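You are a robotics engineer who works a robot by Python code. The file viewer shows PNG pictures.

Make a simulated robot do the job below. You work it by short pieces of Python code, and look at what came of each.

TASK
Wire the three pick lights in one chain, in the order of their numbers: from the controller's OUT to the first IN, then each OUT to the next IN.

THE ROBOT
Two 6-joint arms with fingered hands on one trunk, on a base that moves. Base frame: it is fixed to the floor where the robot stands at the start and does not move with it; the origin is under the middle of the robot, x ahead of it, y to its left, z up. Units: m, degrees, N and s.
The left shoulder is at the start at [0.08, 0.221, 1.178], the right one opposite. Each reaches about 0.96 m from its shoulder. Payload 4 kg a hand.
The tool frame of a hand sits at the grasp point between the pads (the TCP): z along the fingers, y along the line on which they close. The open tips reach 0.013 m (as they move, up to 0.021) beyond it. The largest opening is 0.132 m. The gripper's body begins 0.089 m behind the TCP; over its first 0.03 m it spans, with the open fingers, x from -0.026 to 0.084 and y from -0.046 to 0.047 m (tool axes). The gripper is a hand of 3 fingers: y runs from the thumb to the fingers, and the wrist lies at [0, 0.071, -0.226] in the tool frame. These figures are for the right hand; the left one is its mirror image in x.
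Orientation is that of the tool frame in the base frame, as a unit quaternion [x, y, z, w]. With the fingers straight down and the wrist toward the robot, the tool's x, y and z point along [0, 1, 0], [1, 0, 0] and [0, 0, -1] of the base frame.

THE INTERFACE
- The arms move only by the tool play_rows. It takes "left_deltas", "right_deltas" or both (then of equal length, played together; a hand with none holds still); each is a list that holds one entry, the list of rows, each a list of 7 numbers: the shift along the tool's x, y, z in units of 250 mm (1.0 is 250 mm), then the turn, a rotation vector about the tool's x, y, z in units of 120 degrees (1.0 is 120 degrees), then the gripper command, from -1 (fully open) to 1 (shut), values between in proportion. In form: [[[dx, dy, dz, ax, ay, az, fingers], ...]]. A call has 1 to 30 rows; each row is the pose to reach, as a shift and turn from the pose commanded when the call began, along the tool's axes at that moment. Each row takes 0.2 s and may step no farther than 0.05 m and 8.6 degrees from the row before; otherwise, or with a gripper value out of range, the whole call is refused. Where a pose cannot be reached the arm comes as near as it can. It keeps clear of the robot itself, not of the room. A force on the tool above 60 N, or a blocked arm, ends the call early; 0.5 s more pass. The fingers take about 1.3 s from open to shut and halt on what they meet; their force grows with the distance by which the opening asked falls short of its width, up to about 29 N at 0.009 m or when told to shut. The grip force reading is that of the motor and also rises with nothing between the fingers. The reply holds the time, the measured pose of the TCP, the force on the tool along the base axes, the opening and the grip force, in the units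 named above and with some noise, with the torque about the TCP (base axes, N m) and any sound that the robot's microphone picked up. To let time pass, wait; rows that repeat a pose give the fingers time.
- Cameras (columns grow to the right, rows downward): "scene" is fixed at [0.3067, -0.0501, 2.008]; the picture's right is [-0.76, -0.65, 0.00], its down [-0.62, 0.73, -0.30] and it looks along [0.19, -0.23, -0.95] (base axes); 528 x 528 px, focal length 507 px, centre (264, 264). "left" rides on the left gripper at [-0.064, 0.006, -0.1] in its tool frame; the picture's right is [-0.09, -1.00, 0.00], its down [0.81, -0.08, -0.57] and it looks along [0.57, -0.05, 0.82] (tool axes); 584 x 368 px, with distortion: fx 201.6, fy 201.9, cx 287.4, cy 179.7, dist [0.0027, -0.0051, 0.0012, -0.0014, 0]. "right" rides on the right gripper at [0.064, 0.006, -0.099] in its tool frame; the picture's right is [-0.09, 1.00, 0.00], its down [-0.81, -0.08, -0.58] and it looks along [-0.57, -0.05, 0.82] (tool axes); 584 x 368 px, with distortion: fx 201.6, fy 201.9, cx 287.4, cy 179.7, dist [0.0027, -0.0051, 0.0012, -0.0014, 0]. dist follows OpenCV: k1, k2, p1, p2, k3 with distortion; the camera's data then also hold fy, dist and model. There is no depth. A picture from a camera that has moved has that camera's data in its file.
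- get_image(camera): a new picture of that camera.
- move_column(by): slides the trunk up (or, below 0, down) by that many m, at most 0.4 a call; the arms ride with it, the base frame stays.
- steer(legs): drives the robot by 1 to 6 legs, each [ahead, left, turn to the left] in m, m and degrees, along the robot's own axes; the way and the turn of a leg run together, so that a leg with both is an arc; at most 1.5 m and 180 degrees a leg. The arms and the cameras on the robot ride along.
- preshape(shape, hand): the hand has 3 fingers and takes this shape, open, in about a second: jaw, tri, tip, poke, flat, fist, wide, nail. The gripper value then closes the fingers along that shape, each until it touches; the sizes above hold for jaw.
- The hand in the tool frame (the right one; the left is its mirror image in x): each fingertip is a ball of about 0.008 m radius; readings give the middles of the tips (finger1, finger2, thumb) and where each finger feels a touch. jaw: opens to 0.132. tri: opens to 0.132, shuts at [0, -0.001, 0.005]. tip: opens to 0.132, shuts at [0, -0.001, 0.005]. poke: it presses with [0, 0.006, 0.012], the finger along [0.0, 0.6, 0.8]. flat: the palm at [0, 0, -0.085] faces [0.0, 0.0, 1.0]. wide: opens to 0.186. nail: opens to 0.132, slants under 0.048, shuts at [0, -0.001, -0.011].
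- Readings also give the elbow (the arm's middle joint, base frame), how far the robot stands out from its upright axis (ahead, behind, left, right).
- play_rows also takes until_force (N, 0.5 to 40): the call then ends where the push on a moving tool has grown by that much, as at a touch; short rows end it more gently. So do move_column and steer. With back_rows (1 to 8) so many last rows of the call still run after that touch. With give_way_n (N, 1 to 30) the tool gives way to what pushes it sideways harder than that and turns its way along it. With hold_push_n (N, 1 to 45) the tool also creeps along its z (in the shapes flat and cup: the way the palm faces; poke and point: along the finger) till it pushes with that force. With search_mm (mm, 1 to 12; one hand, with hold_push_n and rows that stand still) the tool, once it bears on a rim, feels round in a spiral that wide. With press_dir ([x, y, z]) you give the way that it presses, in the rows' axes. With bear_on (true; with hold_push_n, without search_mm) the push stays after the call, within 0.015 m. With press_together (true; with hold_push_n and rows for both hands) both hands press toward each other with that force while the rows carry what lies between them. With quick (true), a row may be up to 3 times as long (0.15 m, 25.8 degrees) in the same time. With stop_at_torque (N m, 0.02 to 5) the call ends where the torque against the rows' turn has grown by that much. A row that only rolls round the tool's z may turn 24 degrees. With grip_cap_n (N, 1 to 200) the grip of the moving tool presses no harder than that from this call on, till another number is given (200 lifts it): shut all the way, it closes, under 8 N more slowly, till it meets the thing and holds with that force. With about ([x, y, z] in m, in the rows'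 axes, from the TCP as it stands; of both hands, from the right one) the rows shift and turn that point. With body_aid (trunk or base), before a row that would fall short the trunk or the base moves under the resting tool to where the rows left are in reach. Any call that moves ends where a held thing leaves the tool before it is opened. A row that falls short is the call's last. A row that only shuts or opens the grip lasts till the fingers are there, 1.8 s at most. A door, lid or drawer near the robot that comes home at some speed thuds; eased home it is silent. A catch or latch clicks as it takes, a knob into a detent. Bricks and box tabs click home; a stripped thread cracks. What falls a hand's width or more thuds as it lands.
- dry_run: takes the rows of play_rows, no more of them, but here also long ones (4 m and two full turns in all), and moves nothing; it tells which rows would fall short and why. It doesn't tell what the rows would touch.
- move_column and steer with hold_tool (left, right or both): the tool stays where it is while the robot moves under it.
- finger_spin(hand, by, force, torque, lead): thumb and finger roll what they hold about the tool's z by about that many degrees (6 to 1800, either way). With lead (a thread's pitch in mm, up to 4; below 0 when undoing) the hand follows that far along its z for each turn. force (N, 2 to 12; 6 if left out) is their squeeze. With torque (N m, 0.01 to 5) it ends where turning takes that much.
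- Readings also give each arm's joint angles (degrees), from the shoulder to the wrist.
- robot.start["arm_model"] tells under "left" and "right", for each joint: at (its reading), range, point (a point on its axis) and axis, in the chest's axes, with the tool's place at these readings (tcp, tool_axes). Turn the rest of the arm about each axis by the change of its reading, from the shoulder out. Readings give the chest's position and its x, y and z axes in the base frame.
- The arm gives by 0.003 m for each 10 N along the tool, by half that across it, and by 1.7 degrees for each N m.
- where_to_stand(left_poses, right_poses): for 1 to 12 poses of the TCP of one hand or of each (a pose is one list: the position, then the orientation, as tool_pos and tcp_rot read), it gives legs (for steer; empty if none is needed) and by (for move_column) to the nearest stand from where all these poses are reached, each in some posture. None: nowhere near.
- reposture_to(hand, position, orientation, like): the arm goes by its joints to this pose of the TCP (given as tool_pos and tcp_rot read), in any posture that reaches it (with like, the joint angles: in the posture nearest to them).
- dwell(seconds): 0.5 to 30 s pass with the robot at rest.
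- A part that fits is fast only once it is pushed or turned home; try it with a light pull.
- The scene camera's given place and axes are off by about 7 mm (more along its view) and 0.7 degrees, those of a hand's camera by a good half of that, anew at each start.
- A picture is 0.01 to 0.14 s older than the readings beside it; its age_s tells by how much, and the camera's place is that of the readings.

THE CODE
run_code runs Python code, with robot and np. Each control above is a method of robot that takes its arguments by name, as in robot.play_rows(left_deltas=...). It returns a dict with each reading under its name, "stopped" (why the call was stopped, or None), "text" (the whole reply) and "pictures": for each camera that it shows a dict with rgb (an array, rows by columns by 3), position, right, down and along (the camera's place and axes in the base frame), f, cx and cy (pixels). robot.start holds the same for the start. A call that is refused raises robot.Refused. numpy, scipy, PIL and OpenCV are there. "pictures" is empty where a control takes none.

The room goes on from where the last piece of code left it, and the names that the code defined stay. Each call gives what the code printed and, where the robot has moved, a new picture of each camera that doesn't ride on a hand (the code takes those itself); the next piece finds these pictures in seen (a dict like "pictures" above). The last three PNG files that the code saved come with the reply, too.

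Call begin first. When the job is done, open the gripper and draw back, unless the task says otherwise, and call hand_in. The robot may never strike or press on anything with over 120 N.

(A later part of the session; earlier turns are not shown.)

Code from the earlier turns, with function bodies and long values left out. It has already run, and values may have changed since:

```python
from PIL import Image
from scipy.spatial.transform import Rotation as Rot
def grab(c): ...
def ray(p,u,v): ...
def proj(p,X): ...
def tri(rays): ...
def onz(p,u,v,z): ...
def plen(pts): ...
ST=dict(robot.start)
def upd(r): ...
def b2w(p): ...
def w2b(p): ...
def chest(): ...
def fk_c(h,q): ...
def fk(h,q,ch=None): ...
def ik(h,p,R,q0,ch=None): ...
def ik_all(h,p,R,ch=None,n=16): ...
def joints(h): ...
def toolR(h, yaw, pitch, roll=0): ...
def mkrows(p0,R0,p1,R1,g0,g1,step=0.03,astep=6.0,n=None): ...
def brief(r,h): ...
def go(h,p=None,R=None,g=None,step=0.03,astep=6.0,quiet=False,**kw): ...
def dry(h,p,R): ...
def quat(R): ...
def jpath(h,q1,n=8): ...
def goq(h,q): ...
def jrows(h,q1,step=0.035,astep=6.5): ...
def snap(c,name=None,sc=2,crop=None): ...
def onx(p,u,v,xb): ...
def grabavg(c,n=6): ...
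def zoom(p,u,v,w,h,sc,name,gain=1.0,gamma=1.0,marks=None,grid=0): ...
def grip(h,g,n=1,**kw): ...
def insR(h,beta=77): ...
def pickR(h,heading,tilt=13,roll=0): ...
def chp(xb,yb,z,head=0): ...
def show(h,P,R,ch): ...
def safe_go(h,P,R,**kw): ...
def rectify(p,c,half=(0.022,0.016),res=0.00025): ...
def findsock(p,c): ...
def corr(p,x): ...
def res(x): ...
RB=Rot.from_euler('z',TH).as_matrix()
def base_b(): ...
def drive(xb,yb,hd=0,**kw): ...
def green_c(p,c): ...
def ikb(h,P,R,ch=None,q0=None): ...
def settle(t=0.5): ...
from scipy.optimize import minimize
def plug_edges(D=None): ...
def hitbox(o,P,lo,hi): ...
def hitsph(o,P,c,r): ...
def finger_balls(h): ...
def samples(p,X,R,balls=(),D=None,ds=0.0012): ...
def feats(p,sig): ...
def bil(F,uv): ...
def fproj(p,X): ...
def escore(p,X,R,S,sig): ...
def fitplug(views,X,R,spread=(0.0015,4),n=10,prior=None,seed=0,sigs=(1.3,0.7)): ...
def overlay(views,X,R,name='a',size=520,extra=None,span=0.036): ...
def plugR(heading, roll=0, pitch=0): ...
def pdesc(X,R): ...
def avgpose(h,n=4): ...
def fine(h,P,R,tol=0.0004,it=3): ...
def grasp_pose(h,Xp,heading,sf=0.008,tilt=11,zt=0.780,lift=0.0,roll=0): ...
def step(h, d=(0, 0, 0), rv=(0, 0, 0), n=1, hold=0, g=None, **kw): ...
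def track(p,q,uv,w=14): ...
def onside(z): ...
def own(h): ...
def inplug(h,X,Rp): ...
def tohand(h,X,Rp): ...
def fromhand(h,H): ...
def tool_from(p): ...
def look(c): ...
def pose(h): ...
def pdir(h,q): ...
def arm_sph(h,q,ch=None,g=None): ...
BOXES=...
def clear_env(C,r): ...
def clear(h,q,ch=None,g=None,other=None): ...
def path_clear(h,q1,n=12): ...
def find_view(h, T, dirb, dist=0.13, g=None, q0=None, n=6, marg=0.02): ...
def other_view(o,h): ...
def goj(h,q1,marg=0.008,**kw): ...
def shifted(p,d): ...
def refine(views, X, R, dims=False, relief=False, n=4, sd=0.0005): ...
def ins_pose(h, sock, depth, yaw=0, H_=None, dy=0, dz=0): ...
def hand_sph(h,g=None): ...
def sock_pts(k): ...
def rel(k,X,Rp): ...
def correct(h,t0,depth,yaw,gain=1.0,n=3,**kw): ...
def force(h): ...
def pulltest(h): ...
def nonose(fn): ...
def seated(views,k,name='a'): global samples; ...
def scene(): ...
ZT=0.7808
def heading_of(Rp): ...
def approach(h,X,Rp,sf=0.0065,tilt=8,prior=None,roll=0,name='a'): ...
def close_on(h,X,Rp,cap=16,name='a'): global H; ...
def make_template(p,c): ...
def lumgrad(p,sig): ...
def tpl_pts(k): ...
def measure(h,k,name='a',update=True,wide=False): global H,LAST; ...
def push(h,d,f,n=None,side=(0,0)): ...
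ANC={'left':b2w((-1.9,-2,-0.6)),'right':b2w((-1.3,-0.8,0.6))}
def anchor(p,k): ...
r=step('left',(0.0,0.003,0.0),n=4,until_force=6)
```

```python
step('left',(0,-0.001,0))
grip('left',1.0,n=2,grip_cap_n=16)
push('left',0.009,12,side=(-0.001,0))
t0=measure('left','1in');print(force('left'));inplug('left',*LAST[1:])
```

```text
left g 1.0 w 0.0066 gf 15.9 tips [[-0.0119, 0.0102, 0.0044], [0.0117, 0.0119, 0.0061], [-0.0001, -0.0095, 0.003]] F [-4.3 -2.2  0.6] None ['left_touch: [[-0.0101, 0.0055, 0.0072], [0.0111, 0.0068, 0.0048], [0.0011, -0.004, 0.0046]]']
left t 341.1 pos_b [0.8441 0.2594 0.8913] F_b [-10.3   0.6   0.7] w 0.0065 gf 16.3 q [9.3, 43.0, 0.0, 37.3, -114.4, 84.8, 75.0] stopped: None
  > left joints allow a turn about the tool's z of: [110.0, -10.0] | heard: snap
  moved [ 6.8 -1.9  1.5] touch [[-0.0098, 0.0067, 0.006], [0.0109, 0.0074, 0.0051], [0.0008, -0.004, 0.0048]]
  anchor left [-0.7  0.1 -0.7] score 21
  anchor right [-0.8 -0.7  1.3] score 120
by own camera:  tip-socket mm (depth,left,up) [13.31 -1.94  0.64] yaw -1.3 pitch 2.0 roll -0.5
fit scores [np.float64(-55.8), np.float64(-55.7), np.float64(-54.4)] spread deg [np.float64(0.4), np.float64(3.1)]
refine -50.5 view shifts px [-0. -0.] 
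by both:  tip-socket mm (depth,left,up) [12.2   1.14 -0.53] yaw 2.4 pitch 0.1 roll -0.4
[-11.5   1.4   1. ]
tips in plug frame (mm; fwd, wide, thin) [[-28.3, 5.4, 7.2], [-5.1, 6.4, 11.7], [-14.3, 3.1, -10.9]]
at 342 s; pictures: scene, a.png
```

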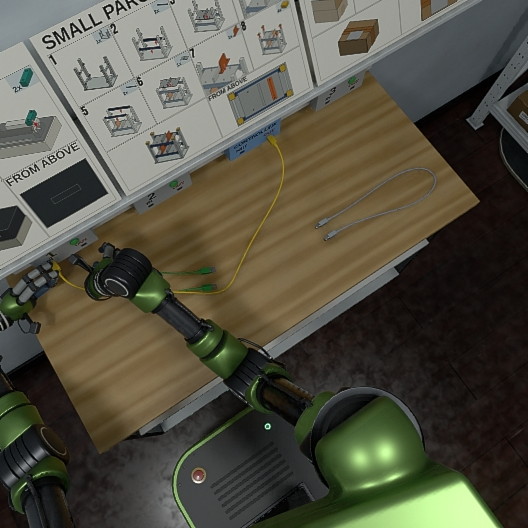

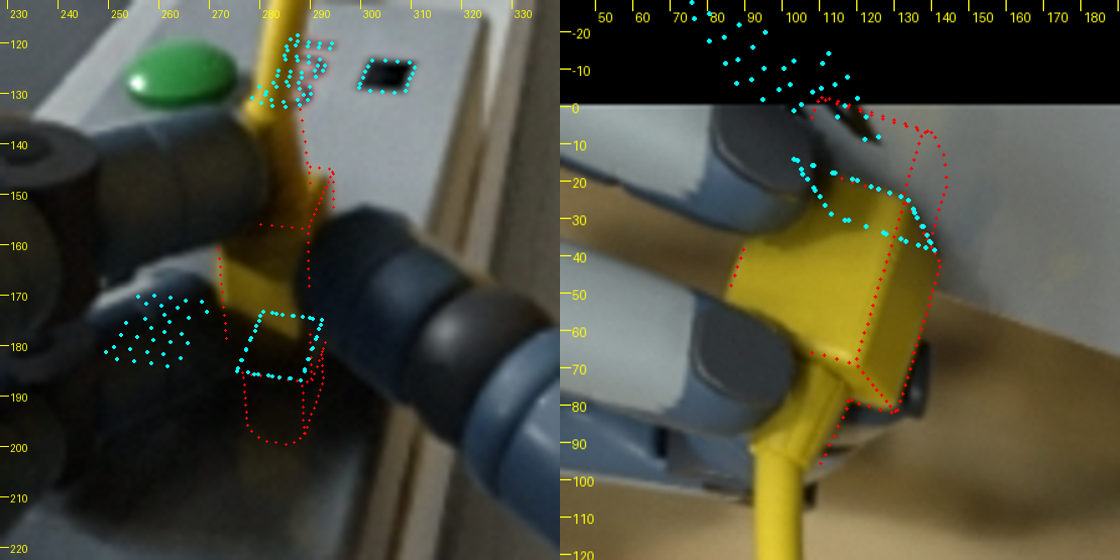

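```python
def pulltest(h,f=3.5):
    x0=w2b(pose(h)[0])[0];out=[]
    for i in range(12):
        r=step(h,(-0.001,0,0));F=force(h);out.append((float(F[0]),round((w2b(pose(h)[0])[0]-x0)*1000,1)))
        if 'heard' in r['text']: print(r['text'].split('\n')[-1])
        if F[0]>f: break
    print('pull (N, mm):',[(a,float(b)) for a,b in out]);step(h,(0.001,0,0));print('rest',force(h))
def release(h,d=0.05):
    grip(h,0.62);step(h,(-0.003,0,0))
    tp,tR=pose(h);v=w2b(-tR[:,2])*d+[-0.008,0,0];r=step(h,v,n=6,until_force=6);brief(r,h);settle()
pulltest('left');release('left')
V=anchor(look('right'),'1in');A=anchor(look('left'),'1in');seated([V,A],'1in')
```

```text
pull (N, mm): [(-9.4, -0.2), (-4.5, 0.3), (-3.5, 0.3), (1.6, -0.5), (2.6, -0.8), (7.1, -1.1)]
rest [5.6 0.8 0.5]
left g 0.62 w 0.0245 gf 0.1 tips [[-0.012, 0.021, 0.0057], [0.0113, 0.0211, 0.0052], [-0.0006, -0.022, 0.0044]] F [-1.8  1.4  0.1] None []
left t 354.4 pos_b [0.8255 0.308  0.8774] F_b [-0.2  0.1 -0.5] w 0.0247 gf 0.0 q [13.9, 40.2, 0.0, 40.5, -115.1, 89.0, 73.6] stopped: None
  > left joints allow a turn about the tool's z of: [120.0, -20.0]
  anchor right [-0.9 -1.2  1.2] score 118
  anchor left [-2.  -2.1  0.5] score 30
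fit scores [np.float64(-78.7), np.float64(-78.7), np.float64(-78.7), np.float64(-78.5)] spread deg [np.float64(0.3), np.float64(0.3), np.float64(1.0)]
refine -79.1 view shifts px [-0.2  0.1] 
  tip-socket mm (depth,left,up) [12.38  0.54 -0.71] yaw 2.8 pitch -0.3 roll -1.2
at 355 s; pictures: scene, a.png
```

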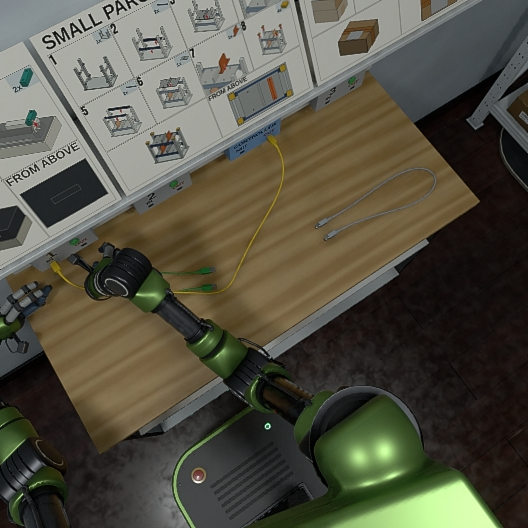

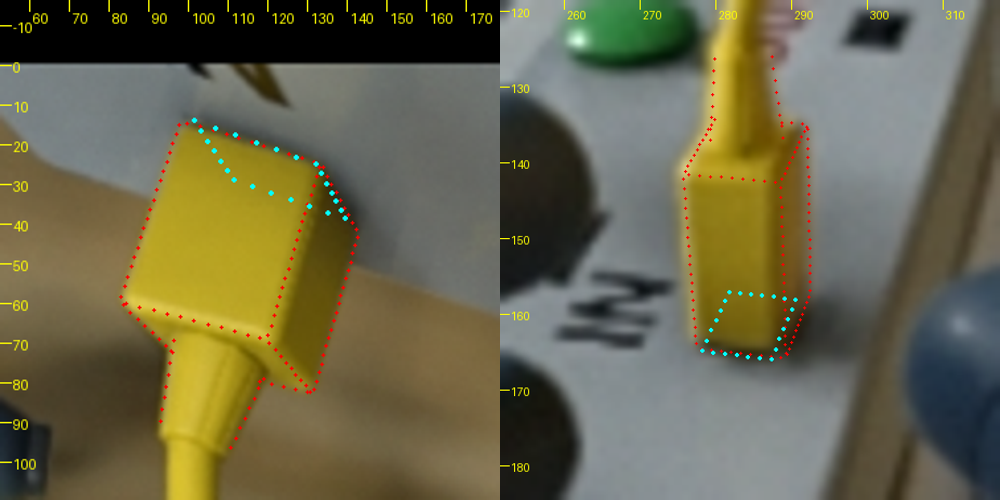

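```python
step('left',(-0.07,0.03,0.08),n=6)
step('right',(-0.07,-0.03,0.07),n=6)
r=upd(robot.move_column(by=0.16,hold_tool='both'))
safe_go('right',b2w((0.68,0.02,0.90)),toolR('right',20,45),quiet=True);grip('right',0.0);settle();V=look('right');zoom(V,292,184,584,368,2,'right')
goj('right',[35,-10,0,118,58,-78,45])
goj('left',[25,-5,0,112,-140,85,-20.])
S1=scene();zoom(S1,165,270,260,170,5,'a',gain=1.3,grid=20)
```

```text
right g 0.0 w 0.0654 gf 0.1 tips [[0.0123, 0.0396, 0.0042], [-0.0116, 0.0399, 0.0045], [0.0004, -0.0415, 0.0044]] F [-0.5 -0.8 -0.5] None []
right origin 0 0 scale 2
right t 366.3 pos_b [ 0.6613 -0.2029  0.98  ] F_b [ 0.3 -0.1  0.3] w 0.0656 gf 0.0 q [35.8, -10.2, 0.0, 118.5, 58.6, -79.0, 44.7] stopped: None
  > right joints allow a turn about the tool's z of: [100.0, -240.0]
left t 371.1 pos_b [0.5584 0.4245 0.8885] F_b [0.1 0.7 0.2] w 0.0247 gf 0.0 q [25.0, -5.6, 0.0, 112.7, -140.1, 84.5, -20.0] stopped: None
  > left joints allow a turn about the tool's z of: [60.0, -30.0]
a origin 35 185 scale 5
at 371 s; pictures: scene, right.png, a.png
```

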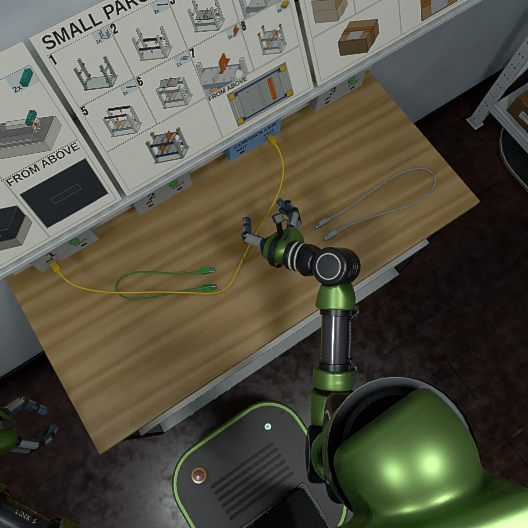

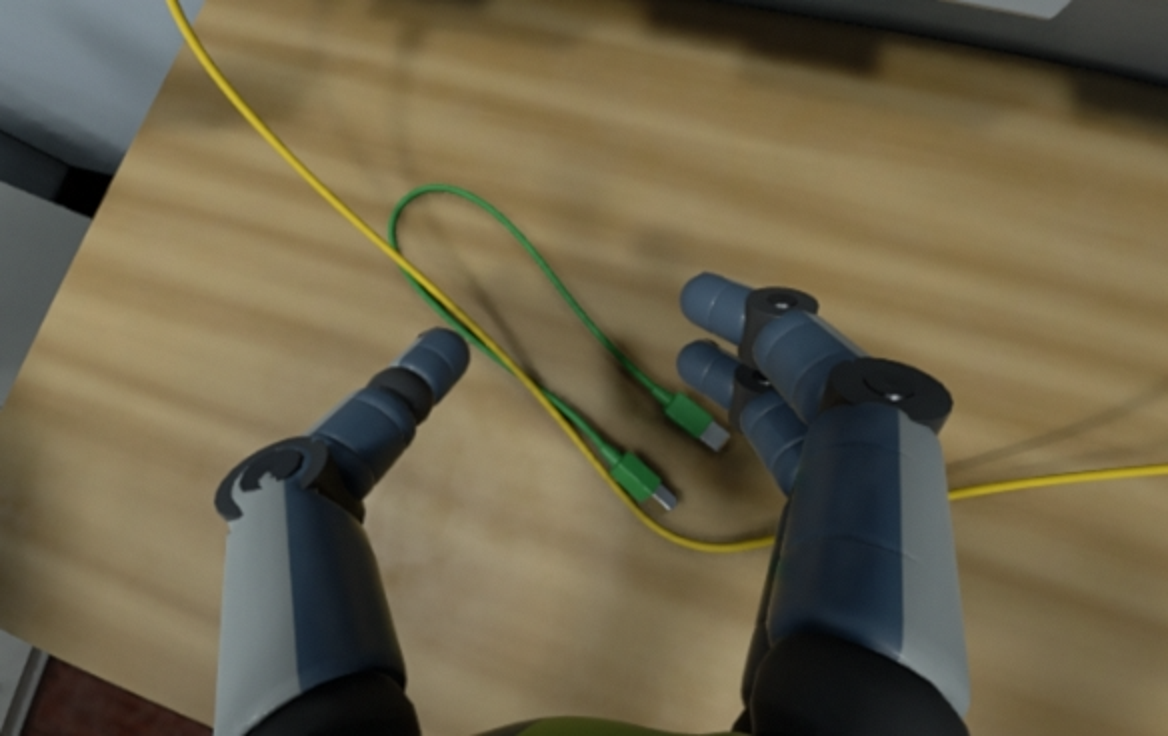

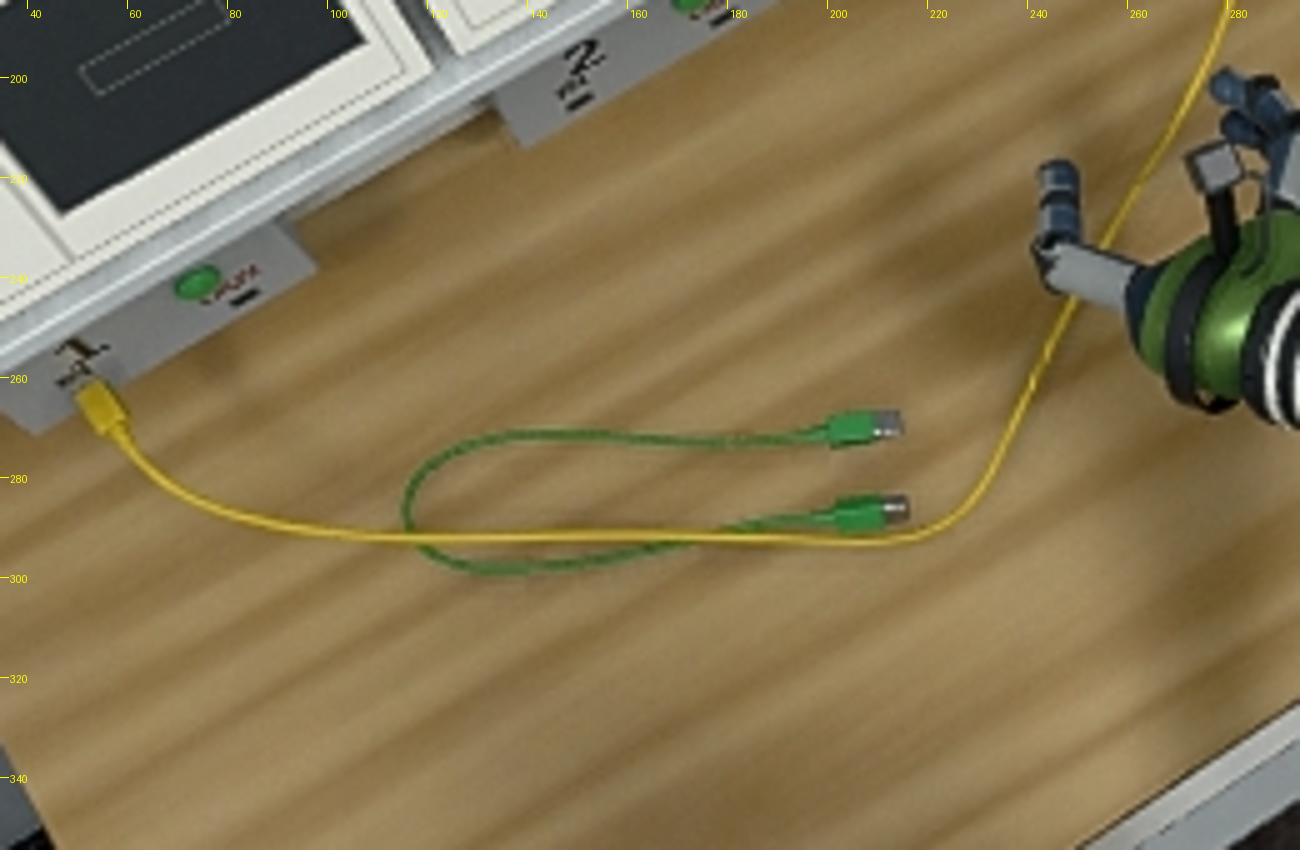

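```python
a=w2b(onz(S1,35+872/5,185+426/5,0.787));b=w2b(onz(S1,35+828/5,185+431/5,0.787));print(a,b)
a2=w2b(onz(S1,35+882/5,185+511/5,0.788));print(a2)
step('left',(0,0,0.05),n=3)
drive(0.12,-0.17)
safe_go('left',b2w(a+[0.012,0.022,0.075]),pickR('left',-120,8));settle();A=own('left')
safe_go('left',b2w(a+[-0.006,0.028,0.06]),pickR('left',-120,8,14));settle();B=own('left')
print(clear('left',joints('left')))
zoom(A,292,184,584,368,2,'left')
best=None
for roll in(90,60,-60):
    X,Rp=fitplug([A,B],b2w(a),plugR(-118,roll),n=3,prior=lambda a,b:((a[2]-0.788)/0.002)**2);pdesc(X,Rp)
    sc=sum(escore(p,X,Rp,samples(p,X,Rp,p['balls']),0.7) for p in(A,B))
    if best is None or sc>best[0]: best=(sc,X,Rp)
_,X,Rp=best;pdesc(X,Rp);overlay([A,B],X,Rp,size=500,span=0.035)
```

```text
[ 0.6787 -0.0477  0.787 ] [ 0.6888 -0.0279  0.787 ]
[ 0.6382 -0.0284  0.788 ]
base (array([ 0.1235, -0.1704]), 0.4499999999999993) None stands out [0.562, 0.29, 0.43, 0.464] chest z 1.4051
left t 377.2 pos_b [ 0.6884 -0.0282  0.8648] F_b [-0.5 -0.5 -0.5] w 0.0247 gf 0.0 q [-2.1, 9.2, 0.0, 95.3, -155.3, 72.0, -26.0] stopped: None
  > left joints allow a turn about the tool's z of: [80.0, -10.0]
left t 378.7 pos_b [ 0.674  -0.0195  0.8468] F_b [0.7 0.2 0.3] w 0.0247 gf 0.0 q [2.7, -0.5, 0.0, 100.0, -142.1, 58.9, -38.8] stopped: None
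  > left joints allow a turn about the tool's z of: [90.0, -20.0]
(np.float64(0.04787652000970289), np.float64(0.29998800393614433))
left origin 0 0 scale 2
fit scores [np.float64(-78.7), np.float64(-78.7), np.float64(-78.7)] spread deg [np.float64(0.1), np.float64(0.1)]
plug front [ 0.6793 -0.049   0.7875] heading -114.3 pitch 4.8 roll(0=on side) -86.8
fit scores [np.float64(-79.0), np.float64(-79.0), np.float64(-79.0)] spread deg [np.float64(0.1), np.float64(0.1)]
plug front [ 0.6793 -0.049   0.7875] heading -114.3 pitch 4.7 roll(0=on side) -86.9
fit scores [np.float64(-78.0), np.float64(-78.0), np.float64(-78.0)] spread deg [np.float64(0.1), np.float64(0.1)]
plug front [ 0.6793 -0.049   0.7875] heading -114.4 pitch 4.9 roll(0=on side) -84.0
plug front [ 0.6793 -0.049   0.7875] heading -114.4 pitch 4.9 roll(0=on side) -84.0
at 379 s; pictures: scene, left.png, a.png
```

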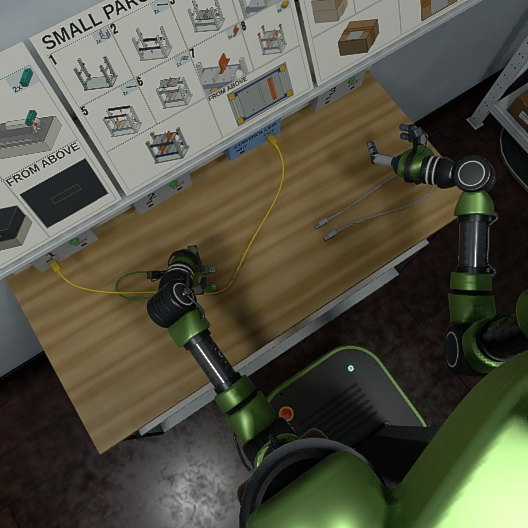

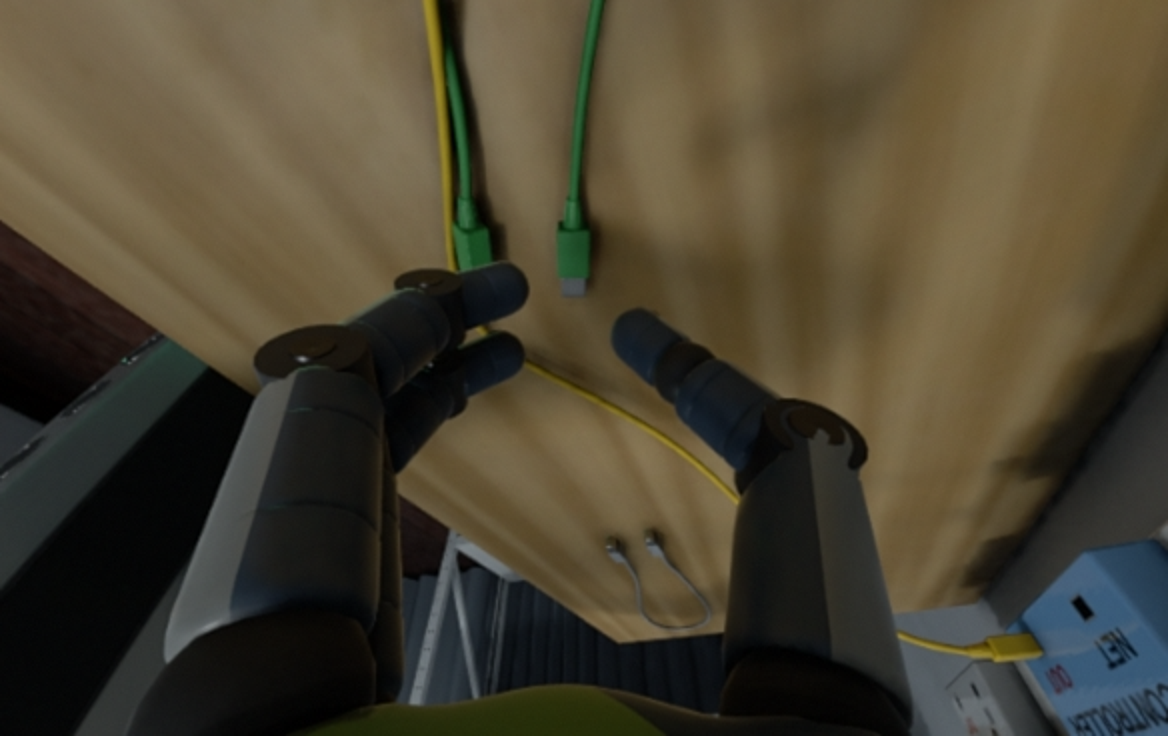

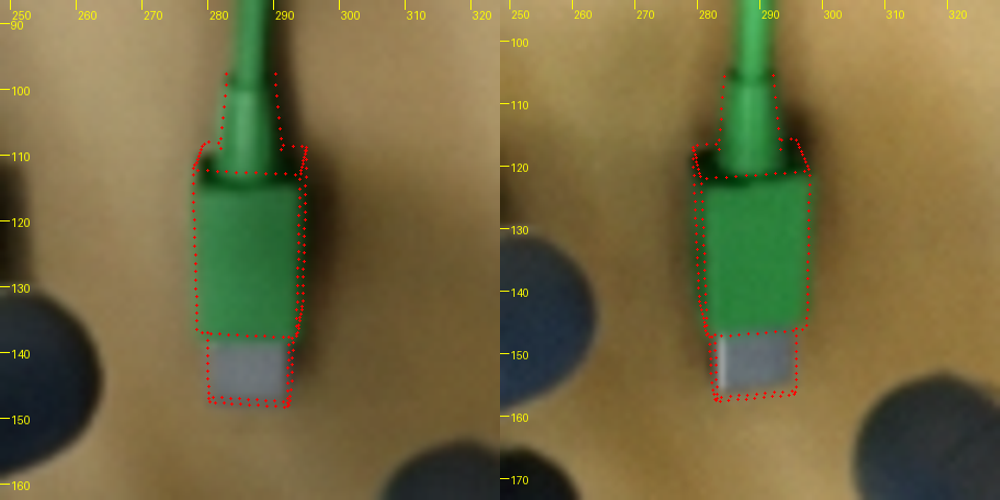

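```python
Xg1,Rg1=X.copy(),Rp.copy()
for yb,cz in [(-0.1,1.5),(0.1,1.5),(0.3,1.5),(0.1,1.58),(0.3,1.58)]:
    ch=chp(0.13,yb,cz);q=[0,30,0,40,-150,100,150];out=[]
    for P,hd,ro in [((0.686,-0.033,0.795),-114,0),((0.64,0.0,0.86),-80,0),((0.66,0.05,0.87),-40,0),((0.68,0.08,0.88),0,0)]:
        q,e=ikb('right',P,pickR('right',hd,0,ro),ch,q);out.append((q.round(0).astype(int).tolist(),round(float(e),3)))
    print(yb,cz,out)
```

```text
-0.1 1.5 [([-13, 42, 0, 2, -141, 73, 172], 0.186), ([-25, 52, 0, 2, -164, 92, 172], 0.118), ([-36, 48, 0, 19, -164, 102, 172], 0.141), ([-33, 54, 0, 2, -164, 74, 128], 0.259)]
0.1 1.5 [([4, 44, 0, 2, -160, 84, 172], 0.127), ([-9, 49, 0, 2, -164, 95, 172], 0.109), ([-20, 27, 0, 53, -164, 115, 167], 0.192), ([-9, 24, 0, 53, -164, 83, 99], 0.291)]
0.3 1.5 [([21, 46, 0, 2, -164, 86, 172], 0.091), ([10, 49, 0, 2, -164, 96, 170], 0.179), ([7, 16, 0, 71, -164, 115, 143], 0.266), ([24, 4, 0, 78, -164, 59, 53], 0.271)]
0.1 1.58 [([4, 39, 0, 2, -157, 74, 172], 0.128), ([-9, 44, 0, 2, -164, 85, 172], 0.094), ([-19, 45, 0, 2, -164, 81, 157], 0.2), ([-8, 40, 0, 2, -164, 38, 84], 0.268)]
0.3 1.58 [([20, 41, 0, 2, -164, 76, 172], 0.103), ([11, 43, 0, 2, -164, 84, 166], 0.172), ([14, 39, 0, 2, -164, 55, 112], 0.263), ([17, 37, 0, 2, -164, 19, 51], 0.245)]
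at 379 s; pictures: none, as the robot has not moved
```

```python
for yb,cz in [(0.0,1.48),(0.15,1.48),(0.3,1.45),(0.15,1.54),(0.3,1.52)]:
    ch=chp(0.13,yb,cz);q=[0,30,0,40,10,-100,10];out=[]
    for P,hd,ro in [((0.686,-0.033,0.795),-114,0),((0.66,-0.02,0.85),-114,0),((0.64,0.0,0.86),-70,0),((0.68,0.08,0.88),0,0)]:
        q,e=ikb('right',P,pickR('right',hd,0,ro),ch,q);out.append((q.round(0).astype(int).tolist(),round(float(e),3)))
    print(yb,cz,out)
for cz in(1.35,1.45):
    ch=chp(0.13,0.1,cz)
    print(cz,ikb('left',(0.62,0.08,0.89),pickR('left',0,0,-90),ch,[0,20,0,70,-130,90,90]),ikb('right',(0.68,0.08,0.89),pickR('right',0,12,90),ch,[0,20,0,70,50,-80,-80]),ikb('right',(0.68,0.08,0.89),pickR('right',0,0,0),ch,[0,20,0,70,-40,-80,-80]))
```

```text
0.0 1.48 [([-16, 45, 0, 12, 25, -89, 33], 0.007), ([-18, 53, 0, 2, 26, -91, 34], 0.031), ([-26, 54, 0, 2, 4, -99, 5], 0.028), ([-38, 57, 0, 2, -30, -88, -43], 0.007)]
0.15 1.48 [([-1, 35, 0, 30, 16, -102, 23], 0.0), ([-3, 25, 0, 55, 19, -115, 30], 0.018), ([-11, 28, 0, 48, -7, -115, -11], 0.046), ([-25, 23, 0, 66, -37, -105, -70], 0.0)]
0.3 1.45 [([15, 36, 0, 34, 6, -110, 10], 0.0), ([14, 36, 0, 38, 7, -115, 11], 0.046), ([7, 21, 0, 63, -20, -115, -33], 0.058), ([-9, 15, 0, 82, -40, -101, -88], 0.0)]
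0.15 1.54 [([-1, 40, 0, 12, 16, -87, 19], 0.026), ([-2, 47, 0, 2, 17, -89, 20], 0.018), ([-11, 48, 0, 2, -6, -93, -7], 0.029), ([-25, 50, 0, 2, -37, -78, -48], 0.031)]
0.3 1.52 [([14, 42, 0, 12, 6, -91, 8], 0.025), ([14, 49, 0, 2, 6, -93, 8], 0.019), ([6, 49, 0, 2, -17, -93, -21], 0.043), ([-9, 49, 0, 2, -43, -74, -60], 0.07)]
1.35 (array([  -2.0443,    4.8431,    0.    ,   88.0408, -130.0143,   90.3998,   93.6683]), np.float64(4.5231568073460146e-09)) (array([  2.6128,   6.8953,   0.    ,  85.565 ,  49.3673, -84.5515, -81.9246]), np.float64(1.246439042632449e-10)) (array([ -28.7041,   26.9718,    0.    ,   78.6848,  -40.4301, -115.    ,  -79.0433]), np.float64(0.0447980059470944))
1.45 (array([  -2.0507,    8.3957,    0.    ,   66.5022, -128.7064,   78.9325,   79.7282]), np.float64(1.064669770821552e-09)) (array([  2.6197,  10.6977,   0.    ,  63.5262,  52.2021, -72.9649, -96.3117]), np.float64(1.9608142473373394e-08)) (array([ -29.9068,   26.5511,    0.    ,   66.7916,  -36.7231, -111.5218,  -68.4485]), np.float64(4.387903174710621e-09))
at 379 s; pictures: none, as the robot has not moved
```

```python
def frameR(h,f,zhint,nose_cam=False):
    # f: plug forward (bench), zhint: wanted finger direction (bench); tool x along -f (right) or +f (left) unless nose_cam
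    f=np.array(f,float);f/=np.linalg.norm(f);z=np.array(zhint,float);z/=np.linalg.norm(z)
    x=(-f if h=='right' else f)*(-1 if nose_cam else 1);x=x-z*(x@z);x/=np.linalg.norm(x)
    return RB@np.stack([x,np.cross(z,x),z],1)
def hv(hd,pitch=0): a,p=np.radians(hd),np.radians(pitch);return np.array([np.cos(a)*np.cos(p),np.sin(a)*np.cos(p),np.sin(p)])
f=hv(-115)
for yb,cz in[(-0.17,1.405),(-0.12,1.405),(-0.12,1.45)]:
    ch=chp(0.1235,yb,cz)
    q1,e1=ikb('right',(0.684,-0.038,0.795),frameR('right',f,(0,0,-1),True),ch,[-30,30,0,60,-30,-70,-110])
    q2,e2=ikb('right',(0.64,-0.07,0.86),frameR('right',f,-hv(-115,70),True),ch,q1)
    qL,eL=ikb('left',np.array((0.64,-0.07,0.87))-f*0.06,pickR('left',-115,10),ch,joints('left'))
    q3,e3=ikb('right',np.array((0.64,-0.07,0.87))+f*0.005,pickR('right',-115,12,90),ch,[-40,20,0,60,-30,-60,-50])
    oth=arm_sph('left',qL,ch,0.8)
    print(yb,cz);[print('  ',q.round(0),round(e,3)) for q,e in((q1,e1),(q2,e2),(qL,eL),(q3,e3))]
    print('   clear',np.round(clear('right',q2,ch,0.8,oth),3),np.round(clear('right',q3,ch,0.6,oth),3),round(clear_env(*oth),3))
```

```text
-0.17 1.405
   [ -42.   33.    0.   48.  -39.  -69. -102.] 0.0
   [ -39.   10.    0.   91.  -30.  -69. -105.] 0.0
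   [  -0.    6.    0.   99. -156.   72.  -22.] 0.0
   [-60.  28.   0.  41. -50. -83. 110.] 0.0
   clear [0.061 0.017] [0.025 0.008] 0.073
-0.12 1.405
   [ -38.   26.    0.   60.  -38.  -70. -108.] 0.0
   [ -34.    5.    0.   97.  -27.  -67. -111.] 0.0
   [  -7.    7.    0.   99. -160.   70.  -15.] 0.0
   [-57.  19.   0.  57. -50. -84. 104.] 0.0
   clear [0.061 0.017] [0.025 0.011] 0.073
-0.12 1.45
   [ -38.   29.    0.   47.  -40.  -62. -102.] 0.0
   [ -34.    5.    0.   90.  -28.  -61. -107.] 0.0
   [  -7.    6.    0.   92. -158.   63.  -18.] 0.0
   [-57.  24.   0.  41. -51. -77. 113.] 0.0
   clear [0.061 0.017] [0.025 0.011] 0.073
at 379 s; pictures: none, as the robot has not moved
```

```python
go('left',b2w((0.66,0.0,0.93)),quiet=True)
safe_go('left',b2w((0.58,0.17,0.93)),pickR('left',-115,0))
grip('right',0.6)
f=w2b(Rg1[:,0]);f[2]=0;f/=np.linalg.norm(f);Cb=w2b(Xg1)-f*0.0116
Rr=frameR('right',f,(0,0,-1),True)
qa,e=ikb('right',np.r_[Cb[:2]+f[:2]*0.0,0.87],Rr,None,[-42,33,0,48,-39,-69,-102]);print(qa,e)
jpath('right',qa,6);print(path_clear('right',qa))
```

```text
left t 382.6 pos_b [0.581  0.1692 0.9288] F_b [ 0.3 -0.4  0.7] w 0.0247 gf 0.1 q [25.8, -1.7, 0.0, 119.5, -149.5, 90.1, -43.7] stopped: None
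  > left joints allow a turn about the tool's z of: [40.0, -20.0]
right g 0.6 w 0.0254 gf 0.0 tips [[0.0114, 0.0211, 0.0044], [-0.0125, 0.0205, 0.0052], [0.0003, -0.0206, 0.0037]] F [0.5 0.4 0.4] None []
[ -42.5598   30.2617    0.       65.1971  -36.9622  -80.0419 -111.2283] 4.250634255724178e-09
  tcp [ 0.66 -0.55  0.98] wrist [ 0.46 -0.57  1.1 ] elbow [ 0.18 -0.38  1.03]
  tcp [ 0.73 -0.49  0.96] wrist [ 0.53 -0.53  1.09] elbow [ 0.22 -0.4   1.03]
  tcp [ 0.78 -0.39  0.94] wrist [ 0.6  -0.46  1.08] elbow [ 0.26 -0.4   1.03]
  tcp [ 0.79 -0.27  0.92] wrist [ 0.65 -0.36  1.08] elbow [ 0.31 -0.39  1.04]
  tcp [ 0.77 -0.16  0.88] wrist [ 0.67 -0.25  1.08] elbow [ 0.34 -0.35  1.06]
  tcp [ 0.73 -0.09  0.86] wrist [ 0.66 -0.13  1.08] elbow [ 0.37 -0.3   1.08]
  tcp [ 0.68 -0.04  0.87] wrist [ 0.62 -0.01  1.1 ] elbow [ 0.37 -0.24  1.1 ]
[0.0403 0.106 ]
at 384 s; pictures: scene
```

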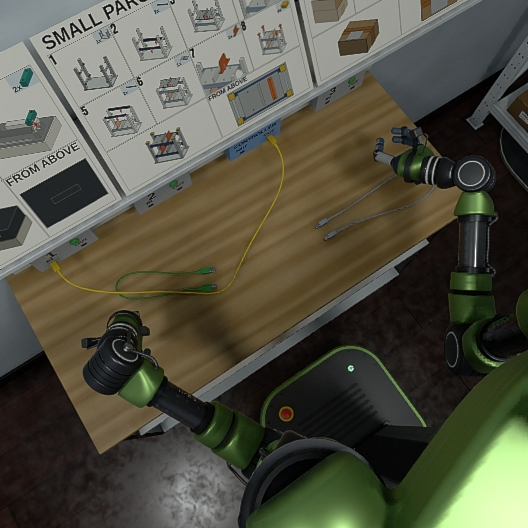

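```python
def poly(P,ds=0.012):
    P=np.array(P,float);o=[]
    for a,b in zip(P[:-1],P[1:]):
        n=max(1,int(np.linalg.norm(b-a)/ds));o+=[a+(b-a)*t for t in np.arange(n)/n]
    return np.array(o+[P[-1]])
EXTRA=np.r_[poly([(0.86,-0.3485,0.894),(0.82,-0.348,0.893),(0.77,-0.325,0.872),(0.72,-0.26,0.83)]),poly([(0.86,0.251,0.894),(0.82,0.25,0.893),(0.77,0.215,0.87),(0.72,0.12,0.82)])]
def clear_env(C,r):
    a=min((np.linalg.norm(np.maximum(np.maximum(np.array(lo)-C,C-np.array(hi)),0),axis=1)-r).min() for lo,hi in BOXES)
    return min(a,(np.linalg.norm(C[:,None]-EXTRA[None],axis=2)-r[:,None]-0.006).min())
print(proj(S1,EXTRA[::5]@RB.T).round(0).tolist())
qm=(joints('right')+qa)/2;_,Rm,_=fk('right',qm);qm,e=ik('right',b2w((0.66,-0.30,0.95)),Rm,qm);print(qm,e)
r=goj('right',qm)
if r: r=goj('right',qa)
settle();A=own('right')
X,Rp=fitplug([A],Xg1,Rg1,n=3,spread=(0.001,3),prior=lambda a,b:((a[2]-0.7865)/0.0005)**2+(np.degrees(np.arccos(min(1,abs(b[2,2]))))/3)**2);pdesc(X,Rp);overlay([A],X,Rp,size=450)
```

```text
[[269.0, 136.0], [280.0, 160.0], [277.0, 187.0], [53.0, 263.0], [72.0, 282.0], [100.0, 289.0], [129.0, 289.0]]
[  0.6351  -9.5944   0.     119.4753  12.1008 -87.9947 -35.5174] 3.8464726865719795e-09
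right t 388.3 pos_b [ 0.6592 -0.2987  0.9497] F_b [0.4 0.5 0.3] w 0.0265 gf 0.1 q [0.8, -10.0, 0.0, 120.1, 12.2, -88.2, -35.6] stopped: None
  > right joints allow a turn about the tool's z of: [300.0, -290.0]
right t 392.9 pos_b [ 0.6835 -0.0389  0.8715] F_b [ 0.3 -1.4  0.8] w 0.0262 gf 0.2 q [-42.6, 29.3, 0.0, 67.4, -37.0, -80.8, -111.8] stopped: None
  > right joints allow a turn about the tool's z of: [80.0, -50.0]
fit scores [np.float64(-35.4), np.float64(-35.4), np.float64(-35.4)] spread deg [np.float64(0.1), np.float64(0.0)]
plug front [ 0.6788 -0.049   0.7865] heading -114.8 pitch -0.2 roll(0=on side) -89.9
at 393 s; pictures: scene, a.png
```

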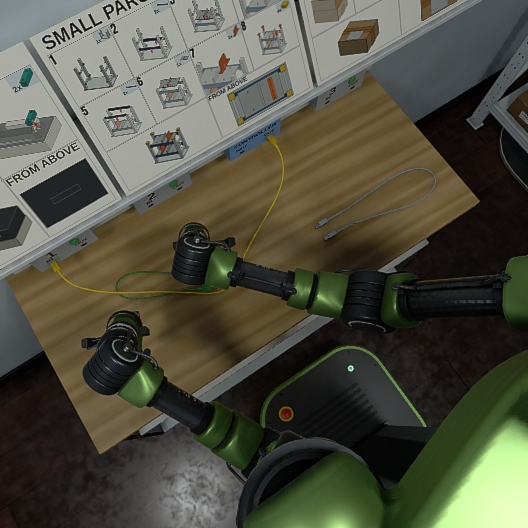

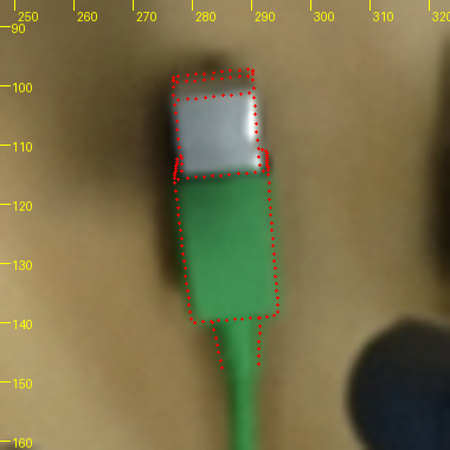

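```python
def flatp(z): return lambda a,b:((a[2]-z)/0.0005)**2+(np.degrees(np.arccos(min(1,abs(b[2,2]))))/3)**2
def flat_pick(h,X,Rp,nose_cam,prior,cap=8,zc=0.7865):
    def tgt(X,Rp,lift):
        f=w2b(Rp[:,0]);f[2]=0;f/=np.linalg.norm(f);R=frameR(h,f,(0,0,-1),nose_cam)@Rot.from_euler('x',-2.5,degrees=True).as_matrix()
        P=X-b2w(f)*0.0116-R@[0,0,0.005];P[2]=ZT+0.0135+lift;return P,R
    P,R=tgt(X,Rp,0.015);go(h,P,R,step=0.012,quiet=True);settle()
    A=own(h);X,Rp=fitplug([A],X,Rp,n=3,spread=(0.0007,2),prior=prior);pdesc(X,Rp)
    P,R=tgt(X,Rp,0.003);go(h,P,R,step=0.005,quiet=True)
    r=step(h,(0,0,-0.006),n=8,until_force=2.5);settle();print(r['stopped'],ST.get(h+'_touch'),w2b(ST[h+'_wrist_force']).round(1))
    A=own(h);X,Rp=fitplug([A],X,Rp,n=3,spread=(0.0007,2),prior=prior);pdesc(X,Rp);inplug(h,X,Rp);overlay([A],X,Rp,size=450)
    return X,Rp
X,Rp=flat_pick('right',X,Rp,True,flatp(0.7865))
```

```text
fit scores [np.float64(-51.5), np.float64(-51.5), np.float64(-51.5)] spread deg [np.float64(0.1), np.float64(0.1)]
plug front [ 0.6799 -0.0501  0.7865] heading -114.5 pitch -0.4 roll(0=on side) -89.7
stopped in row 5 (right hand): the force on the tool changed by as much as was asked; the commanded pose now lies on the row's line, as far along as the tool got [None, None, [0.002, -0.0241, 0.0152]] [-0.5  1.   0.1]
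fit scores [np.float64(-53.6), np.float64(-53.6), np.float64(-53.6)] spread deg [np.float64(0.1), np.float64(0.1)]
plug front [ 0.6784 -0.0513  0.7865] heading -114.2 pitch 0.1 roll(0=on side) -89.9
tips in plug frame (mm; fwd, wide, thin) [[-0.3, -20.3, 5.7], [-24.2, -19.5, 4.9], [-10.9, 22.7, 3.9]]
at 398 s; pictures: scene, a.png
```

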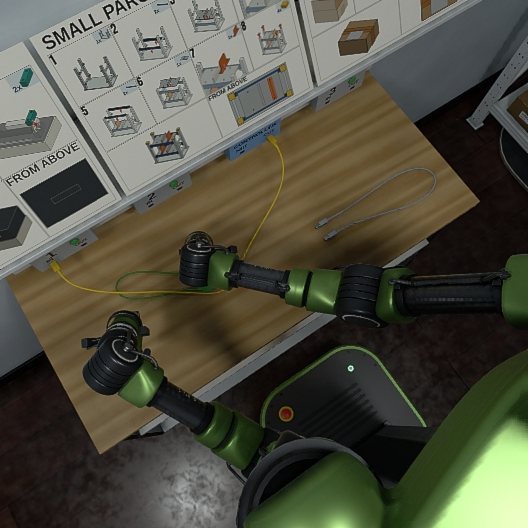

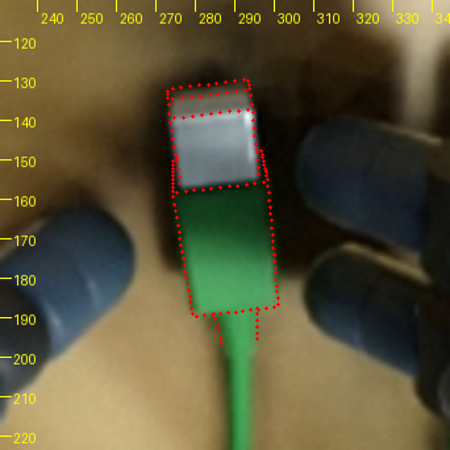

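```python
step('right',(0,0,-0.0015));print(force('right'),ST.get('right_touch'))
r=grip('right',1.0,n=4,grip_cap_n=8,hold_push_n=4)
settle();A=own('right');inplug('right',X,Rp)
step('right',(0,0,0.024),n=4);settle();B=own('right');print(ST.get('right_touch'),ST['right_gripper_width'],ST['right_finger_force'])
H=(A['tR'].T@(X-A['tp']),A['tR'].T@Rp)
ims=[]
for p in(A,B):
    overlay([p],p['tp']+p['tR']@H[0],p['tR']@H[1],size=450,span=0.03);ims.append(np.array(Image.open('a.png')))
Image.fromarray(np.hstack(ims)).save('a.png')
```

```text
[0.8 0.1 3.8] [None, None, [0.0004, -0.0225, 0.0142]]
right g 1.0 w 0.0119 gf 8.1 tips [[0.012, 0.0121, 0.0047], [-0.012, 0.0139, 0.0053], [0.0004, -0.0144, 0.0032]] F [ 2.2 -0.9  4.2] None ['right_touch: [[0.0102, 0.0068, 0.0051], [-0.0109, 0.0066, 0.005], [0.0003, -0.0094, 0.0073]]']
tips in plug frame (mm; fwd, wide, thin) [[-0.1, -10.2, 4.0], [-24.1, -11.8, 3.6], [-11.4, 16.4, 4.3]]
[[0.0102, 0.0079, 0.0046], [-0.0108, 0.0066, 0.0045], [-0.0003, -0.0064, 0.0043]] 0.0116 8.2
at 403 s; pictures: scene, a.png
```

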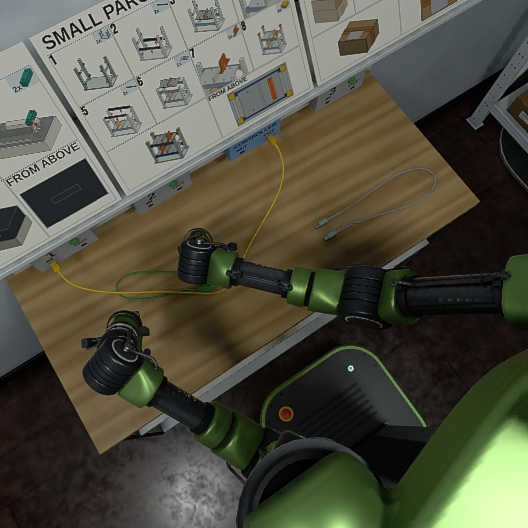

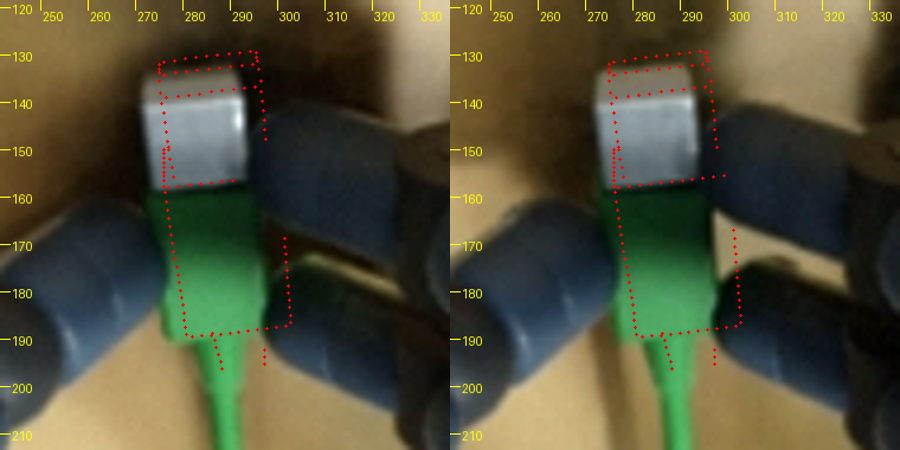

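```python
f=hv(-117)
safe_go('right',b2w((0.655,-0.075,0.88)),frameR('right',f,-hv(-117,72),True),step=0.012,astep=3);settle()
Xh,Rh=fromhand('right',H);pdesc(Xh,Rh)
c0=w2b(Xh)-f*0.078+[0,0,0.015];print(c0)
grip('left',0.6)
views=[]
for off,ro in(((-0.018,0.008,0.05),12),((0.01,0.0,0.045),-3)):
    q,e=ikb('left',c0+off-f*0.015,pickR('left',-117,10,ro));print(q.round(0),round(e,4))
    r=goj('left',q)
    settle();views.append(own('left'))
Image.fromarray(np.hstack([np.array(zoom(v,292,160,260,300,3,None,gain=1.4,grid=20)) for v in views])).save('a.png')
```

```text
right t 405.3 pos_b [ 0.6549 -0.0766  0.8813] F_b [ 0.3 -0.  -0.5] w 0.0124 gf 7.5 q [-38.7, 11.8, 0.0, 93.3, -30.8, -74.1, -107.4] stopped: None
  > right joints allow a turn about the tool's z of: [70.0, -50.0]
plug front [ 0.6492 -0.0834  0.8698] heading -116.1 pitch -17.6 roll(0=on side) -86.9
[ 0.6846 -0.0139  0.8848]
left g 0.6 w 0.0272 gf 0.0 tips [[-0.0124, 0.0213, 0.0052], [0.0113, 0.0211, 0.0052], [0.0005, -0.023, 0.0041]] F [-0.2  0.2  0.2] None ['right_touch: [[0.0095, 0.0061, 0.0055], [-0.0108, 0.0074, 0.0048], [0.0001, -0.0082, 0.0041]]']
[   7.    4.    0.  110. -145.   74.  -29.] 0.0
left t 409.1 pos_b [0.6755 0.0086 0.934 ] F_b [ 0.3 -0.   0.3] w 0.0272 gf 0.1 q [6.5, 3.3, 0.0, 111.0, -145.2, 74.2, -28.6] stopped: None
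  > left joints allow a turn about the tool's z of: [70.0, -20.0]
[   1.   15.    0.   98. -156.   83.  -21.] 0.0
left t 410.6 pos_b [ 0.7005 -0.0025  0.9301] F_b [ 0.2 -0.4 -0.5] w 0.0272 gf 0.1 q [0.8, 14.7, 0.0, 99.8, -156.4, 84.1, -20.2] stopped: None
  > left joints allow a turn about the tool's z of: [70.0, -10.0]
at 411 s; pictures: scene, a.png
```

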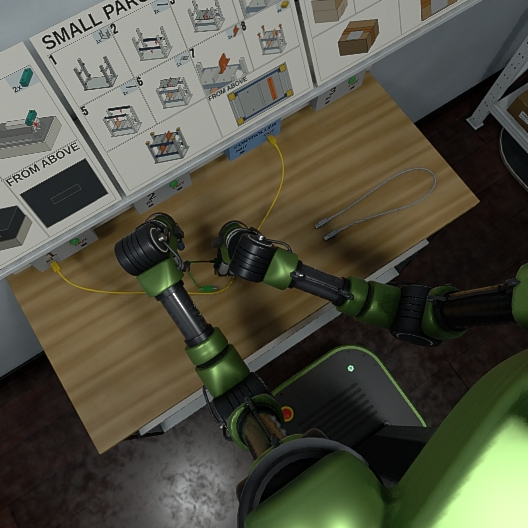

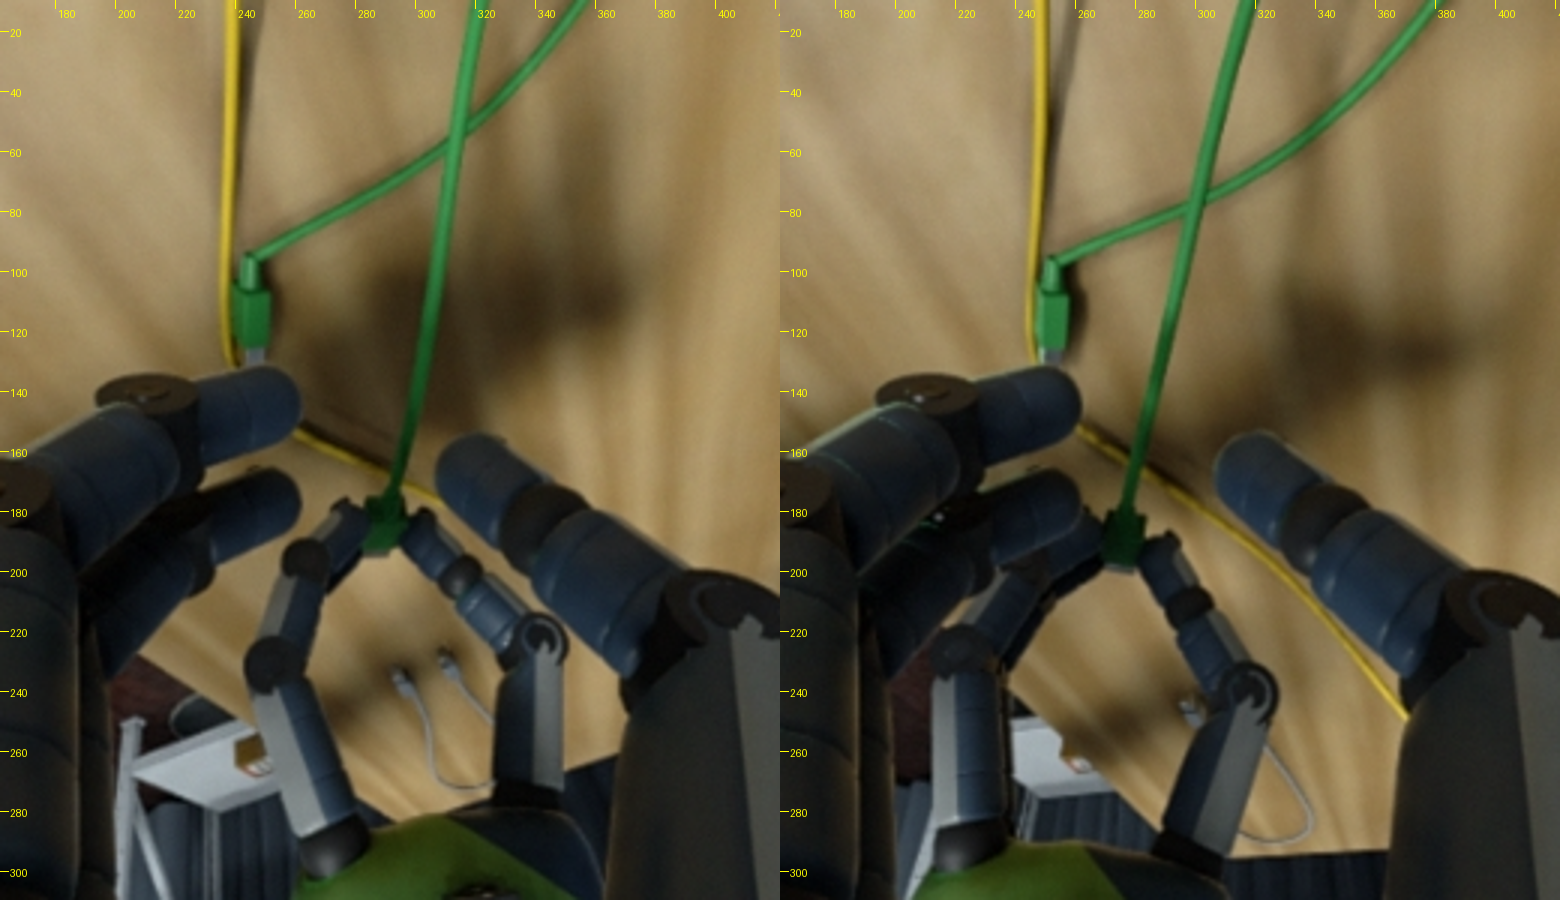

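```python
def cord_line(p,guess,w=7):
    a=p['rgb'].astype(float);m=np.clip((a[...,1]-a[...,0])/(a.sum(2)+20)*8,0,1);g=np.array(guess,float);out=[]
    for v in range(int(g[:,1].min()),int(g[:,1].max())):
        u=int(round(np.interp(v,g[:,1],g[:,0])));r=m[v,u-w:u+w+1]
        if r.sum()>1: out.append((u-w+(r*np.arange(2*w+1)).sum()/r.sum(),v))
    return np.array(out)
l0=cord_line(views[0],[(309,80),(305,110),(299,150),(294,170)]);l1=cord_line(views[1],[(297,95),(291,120),(283,155),(278,175)])
def tri_curve(p,l0,q,l1):
    out=[];R1_=[ray(q,*uv) for uv in l1]
    for uv in l0[::6]:
        o,d=ray(p,*uv);e=np.array([np.dot(np.cross(d,d1),o1-o)/np.linalg.norm(np.cross(d,d1)) for o1,d1 in R1_]);k=np.where(e[:-1]*e[1:]<0)[0]
        if len(k):
            k=k[0];t=e[k]/(e[k]-e[k+1]);out.append(w2b(tri([(o,d),ray(q,*(l1[k]*(1-t)+l1[k+1]*t))])[0]))
    return np.array(out)
Cv=tri_curve(views[0],l0,views[1],l1);print(np.c_[Cv,np.linalg.norm(Cv-w2b(Xh),axis=1)].round(4))
print(w2b(Xh-Rh[:,0]*0.0352))
```

```text
[[ 0.7103  0.0117  0.8686  0.113 ]
 [ 0.708   0.0082  0.8699  0.1088]
 [ 0.7057  0.0048  0.8718  0.1048]
 [ 0.7034  0.0012  0.8733  0.1005]
 [ 0.701  -0.0023  0.8752  0.0963]
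 [ 0.6985 -0.0062  0.8765  0.0918]
 [ 0.6958 -0.0101  0.8781  0.0872]
 [ 0.693  -0.0143  0.8793  0.0824]
 [ 0.6902 -0.0184  0.8809  0.0776]
 [ 0.6873 -0.0226  0.8825  0.0728]
 [ 0.6839 -0.0277  0.883   0.0669]
 [ 0.6802 -0.0337  0.8828  0.06  ]
 [ 0.6763 -0.0393  0.8832  0.0534]]
[ 0.6639 -0.0532  0.8804]
at 411 s; pictures: none, as the robot has not moved
```

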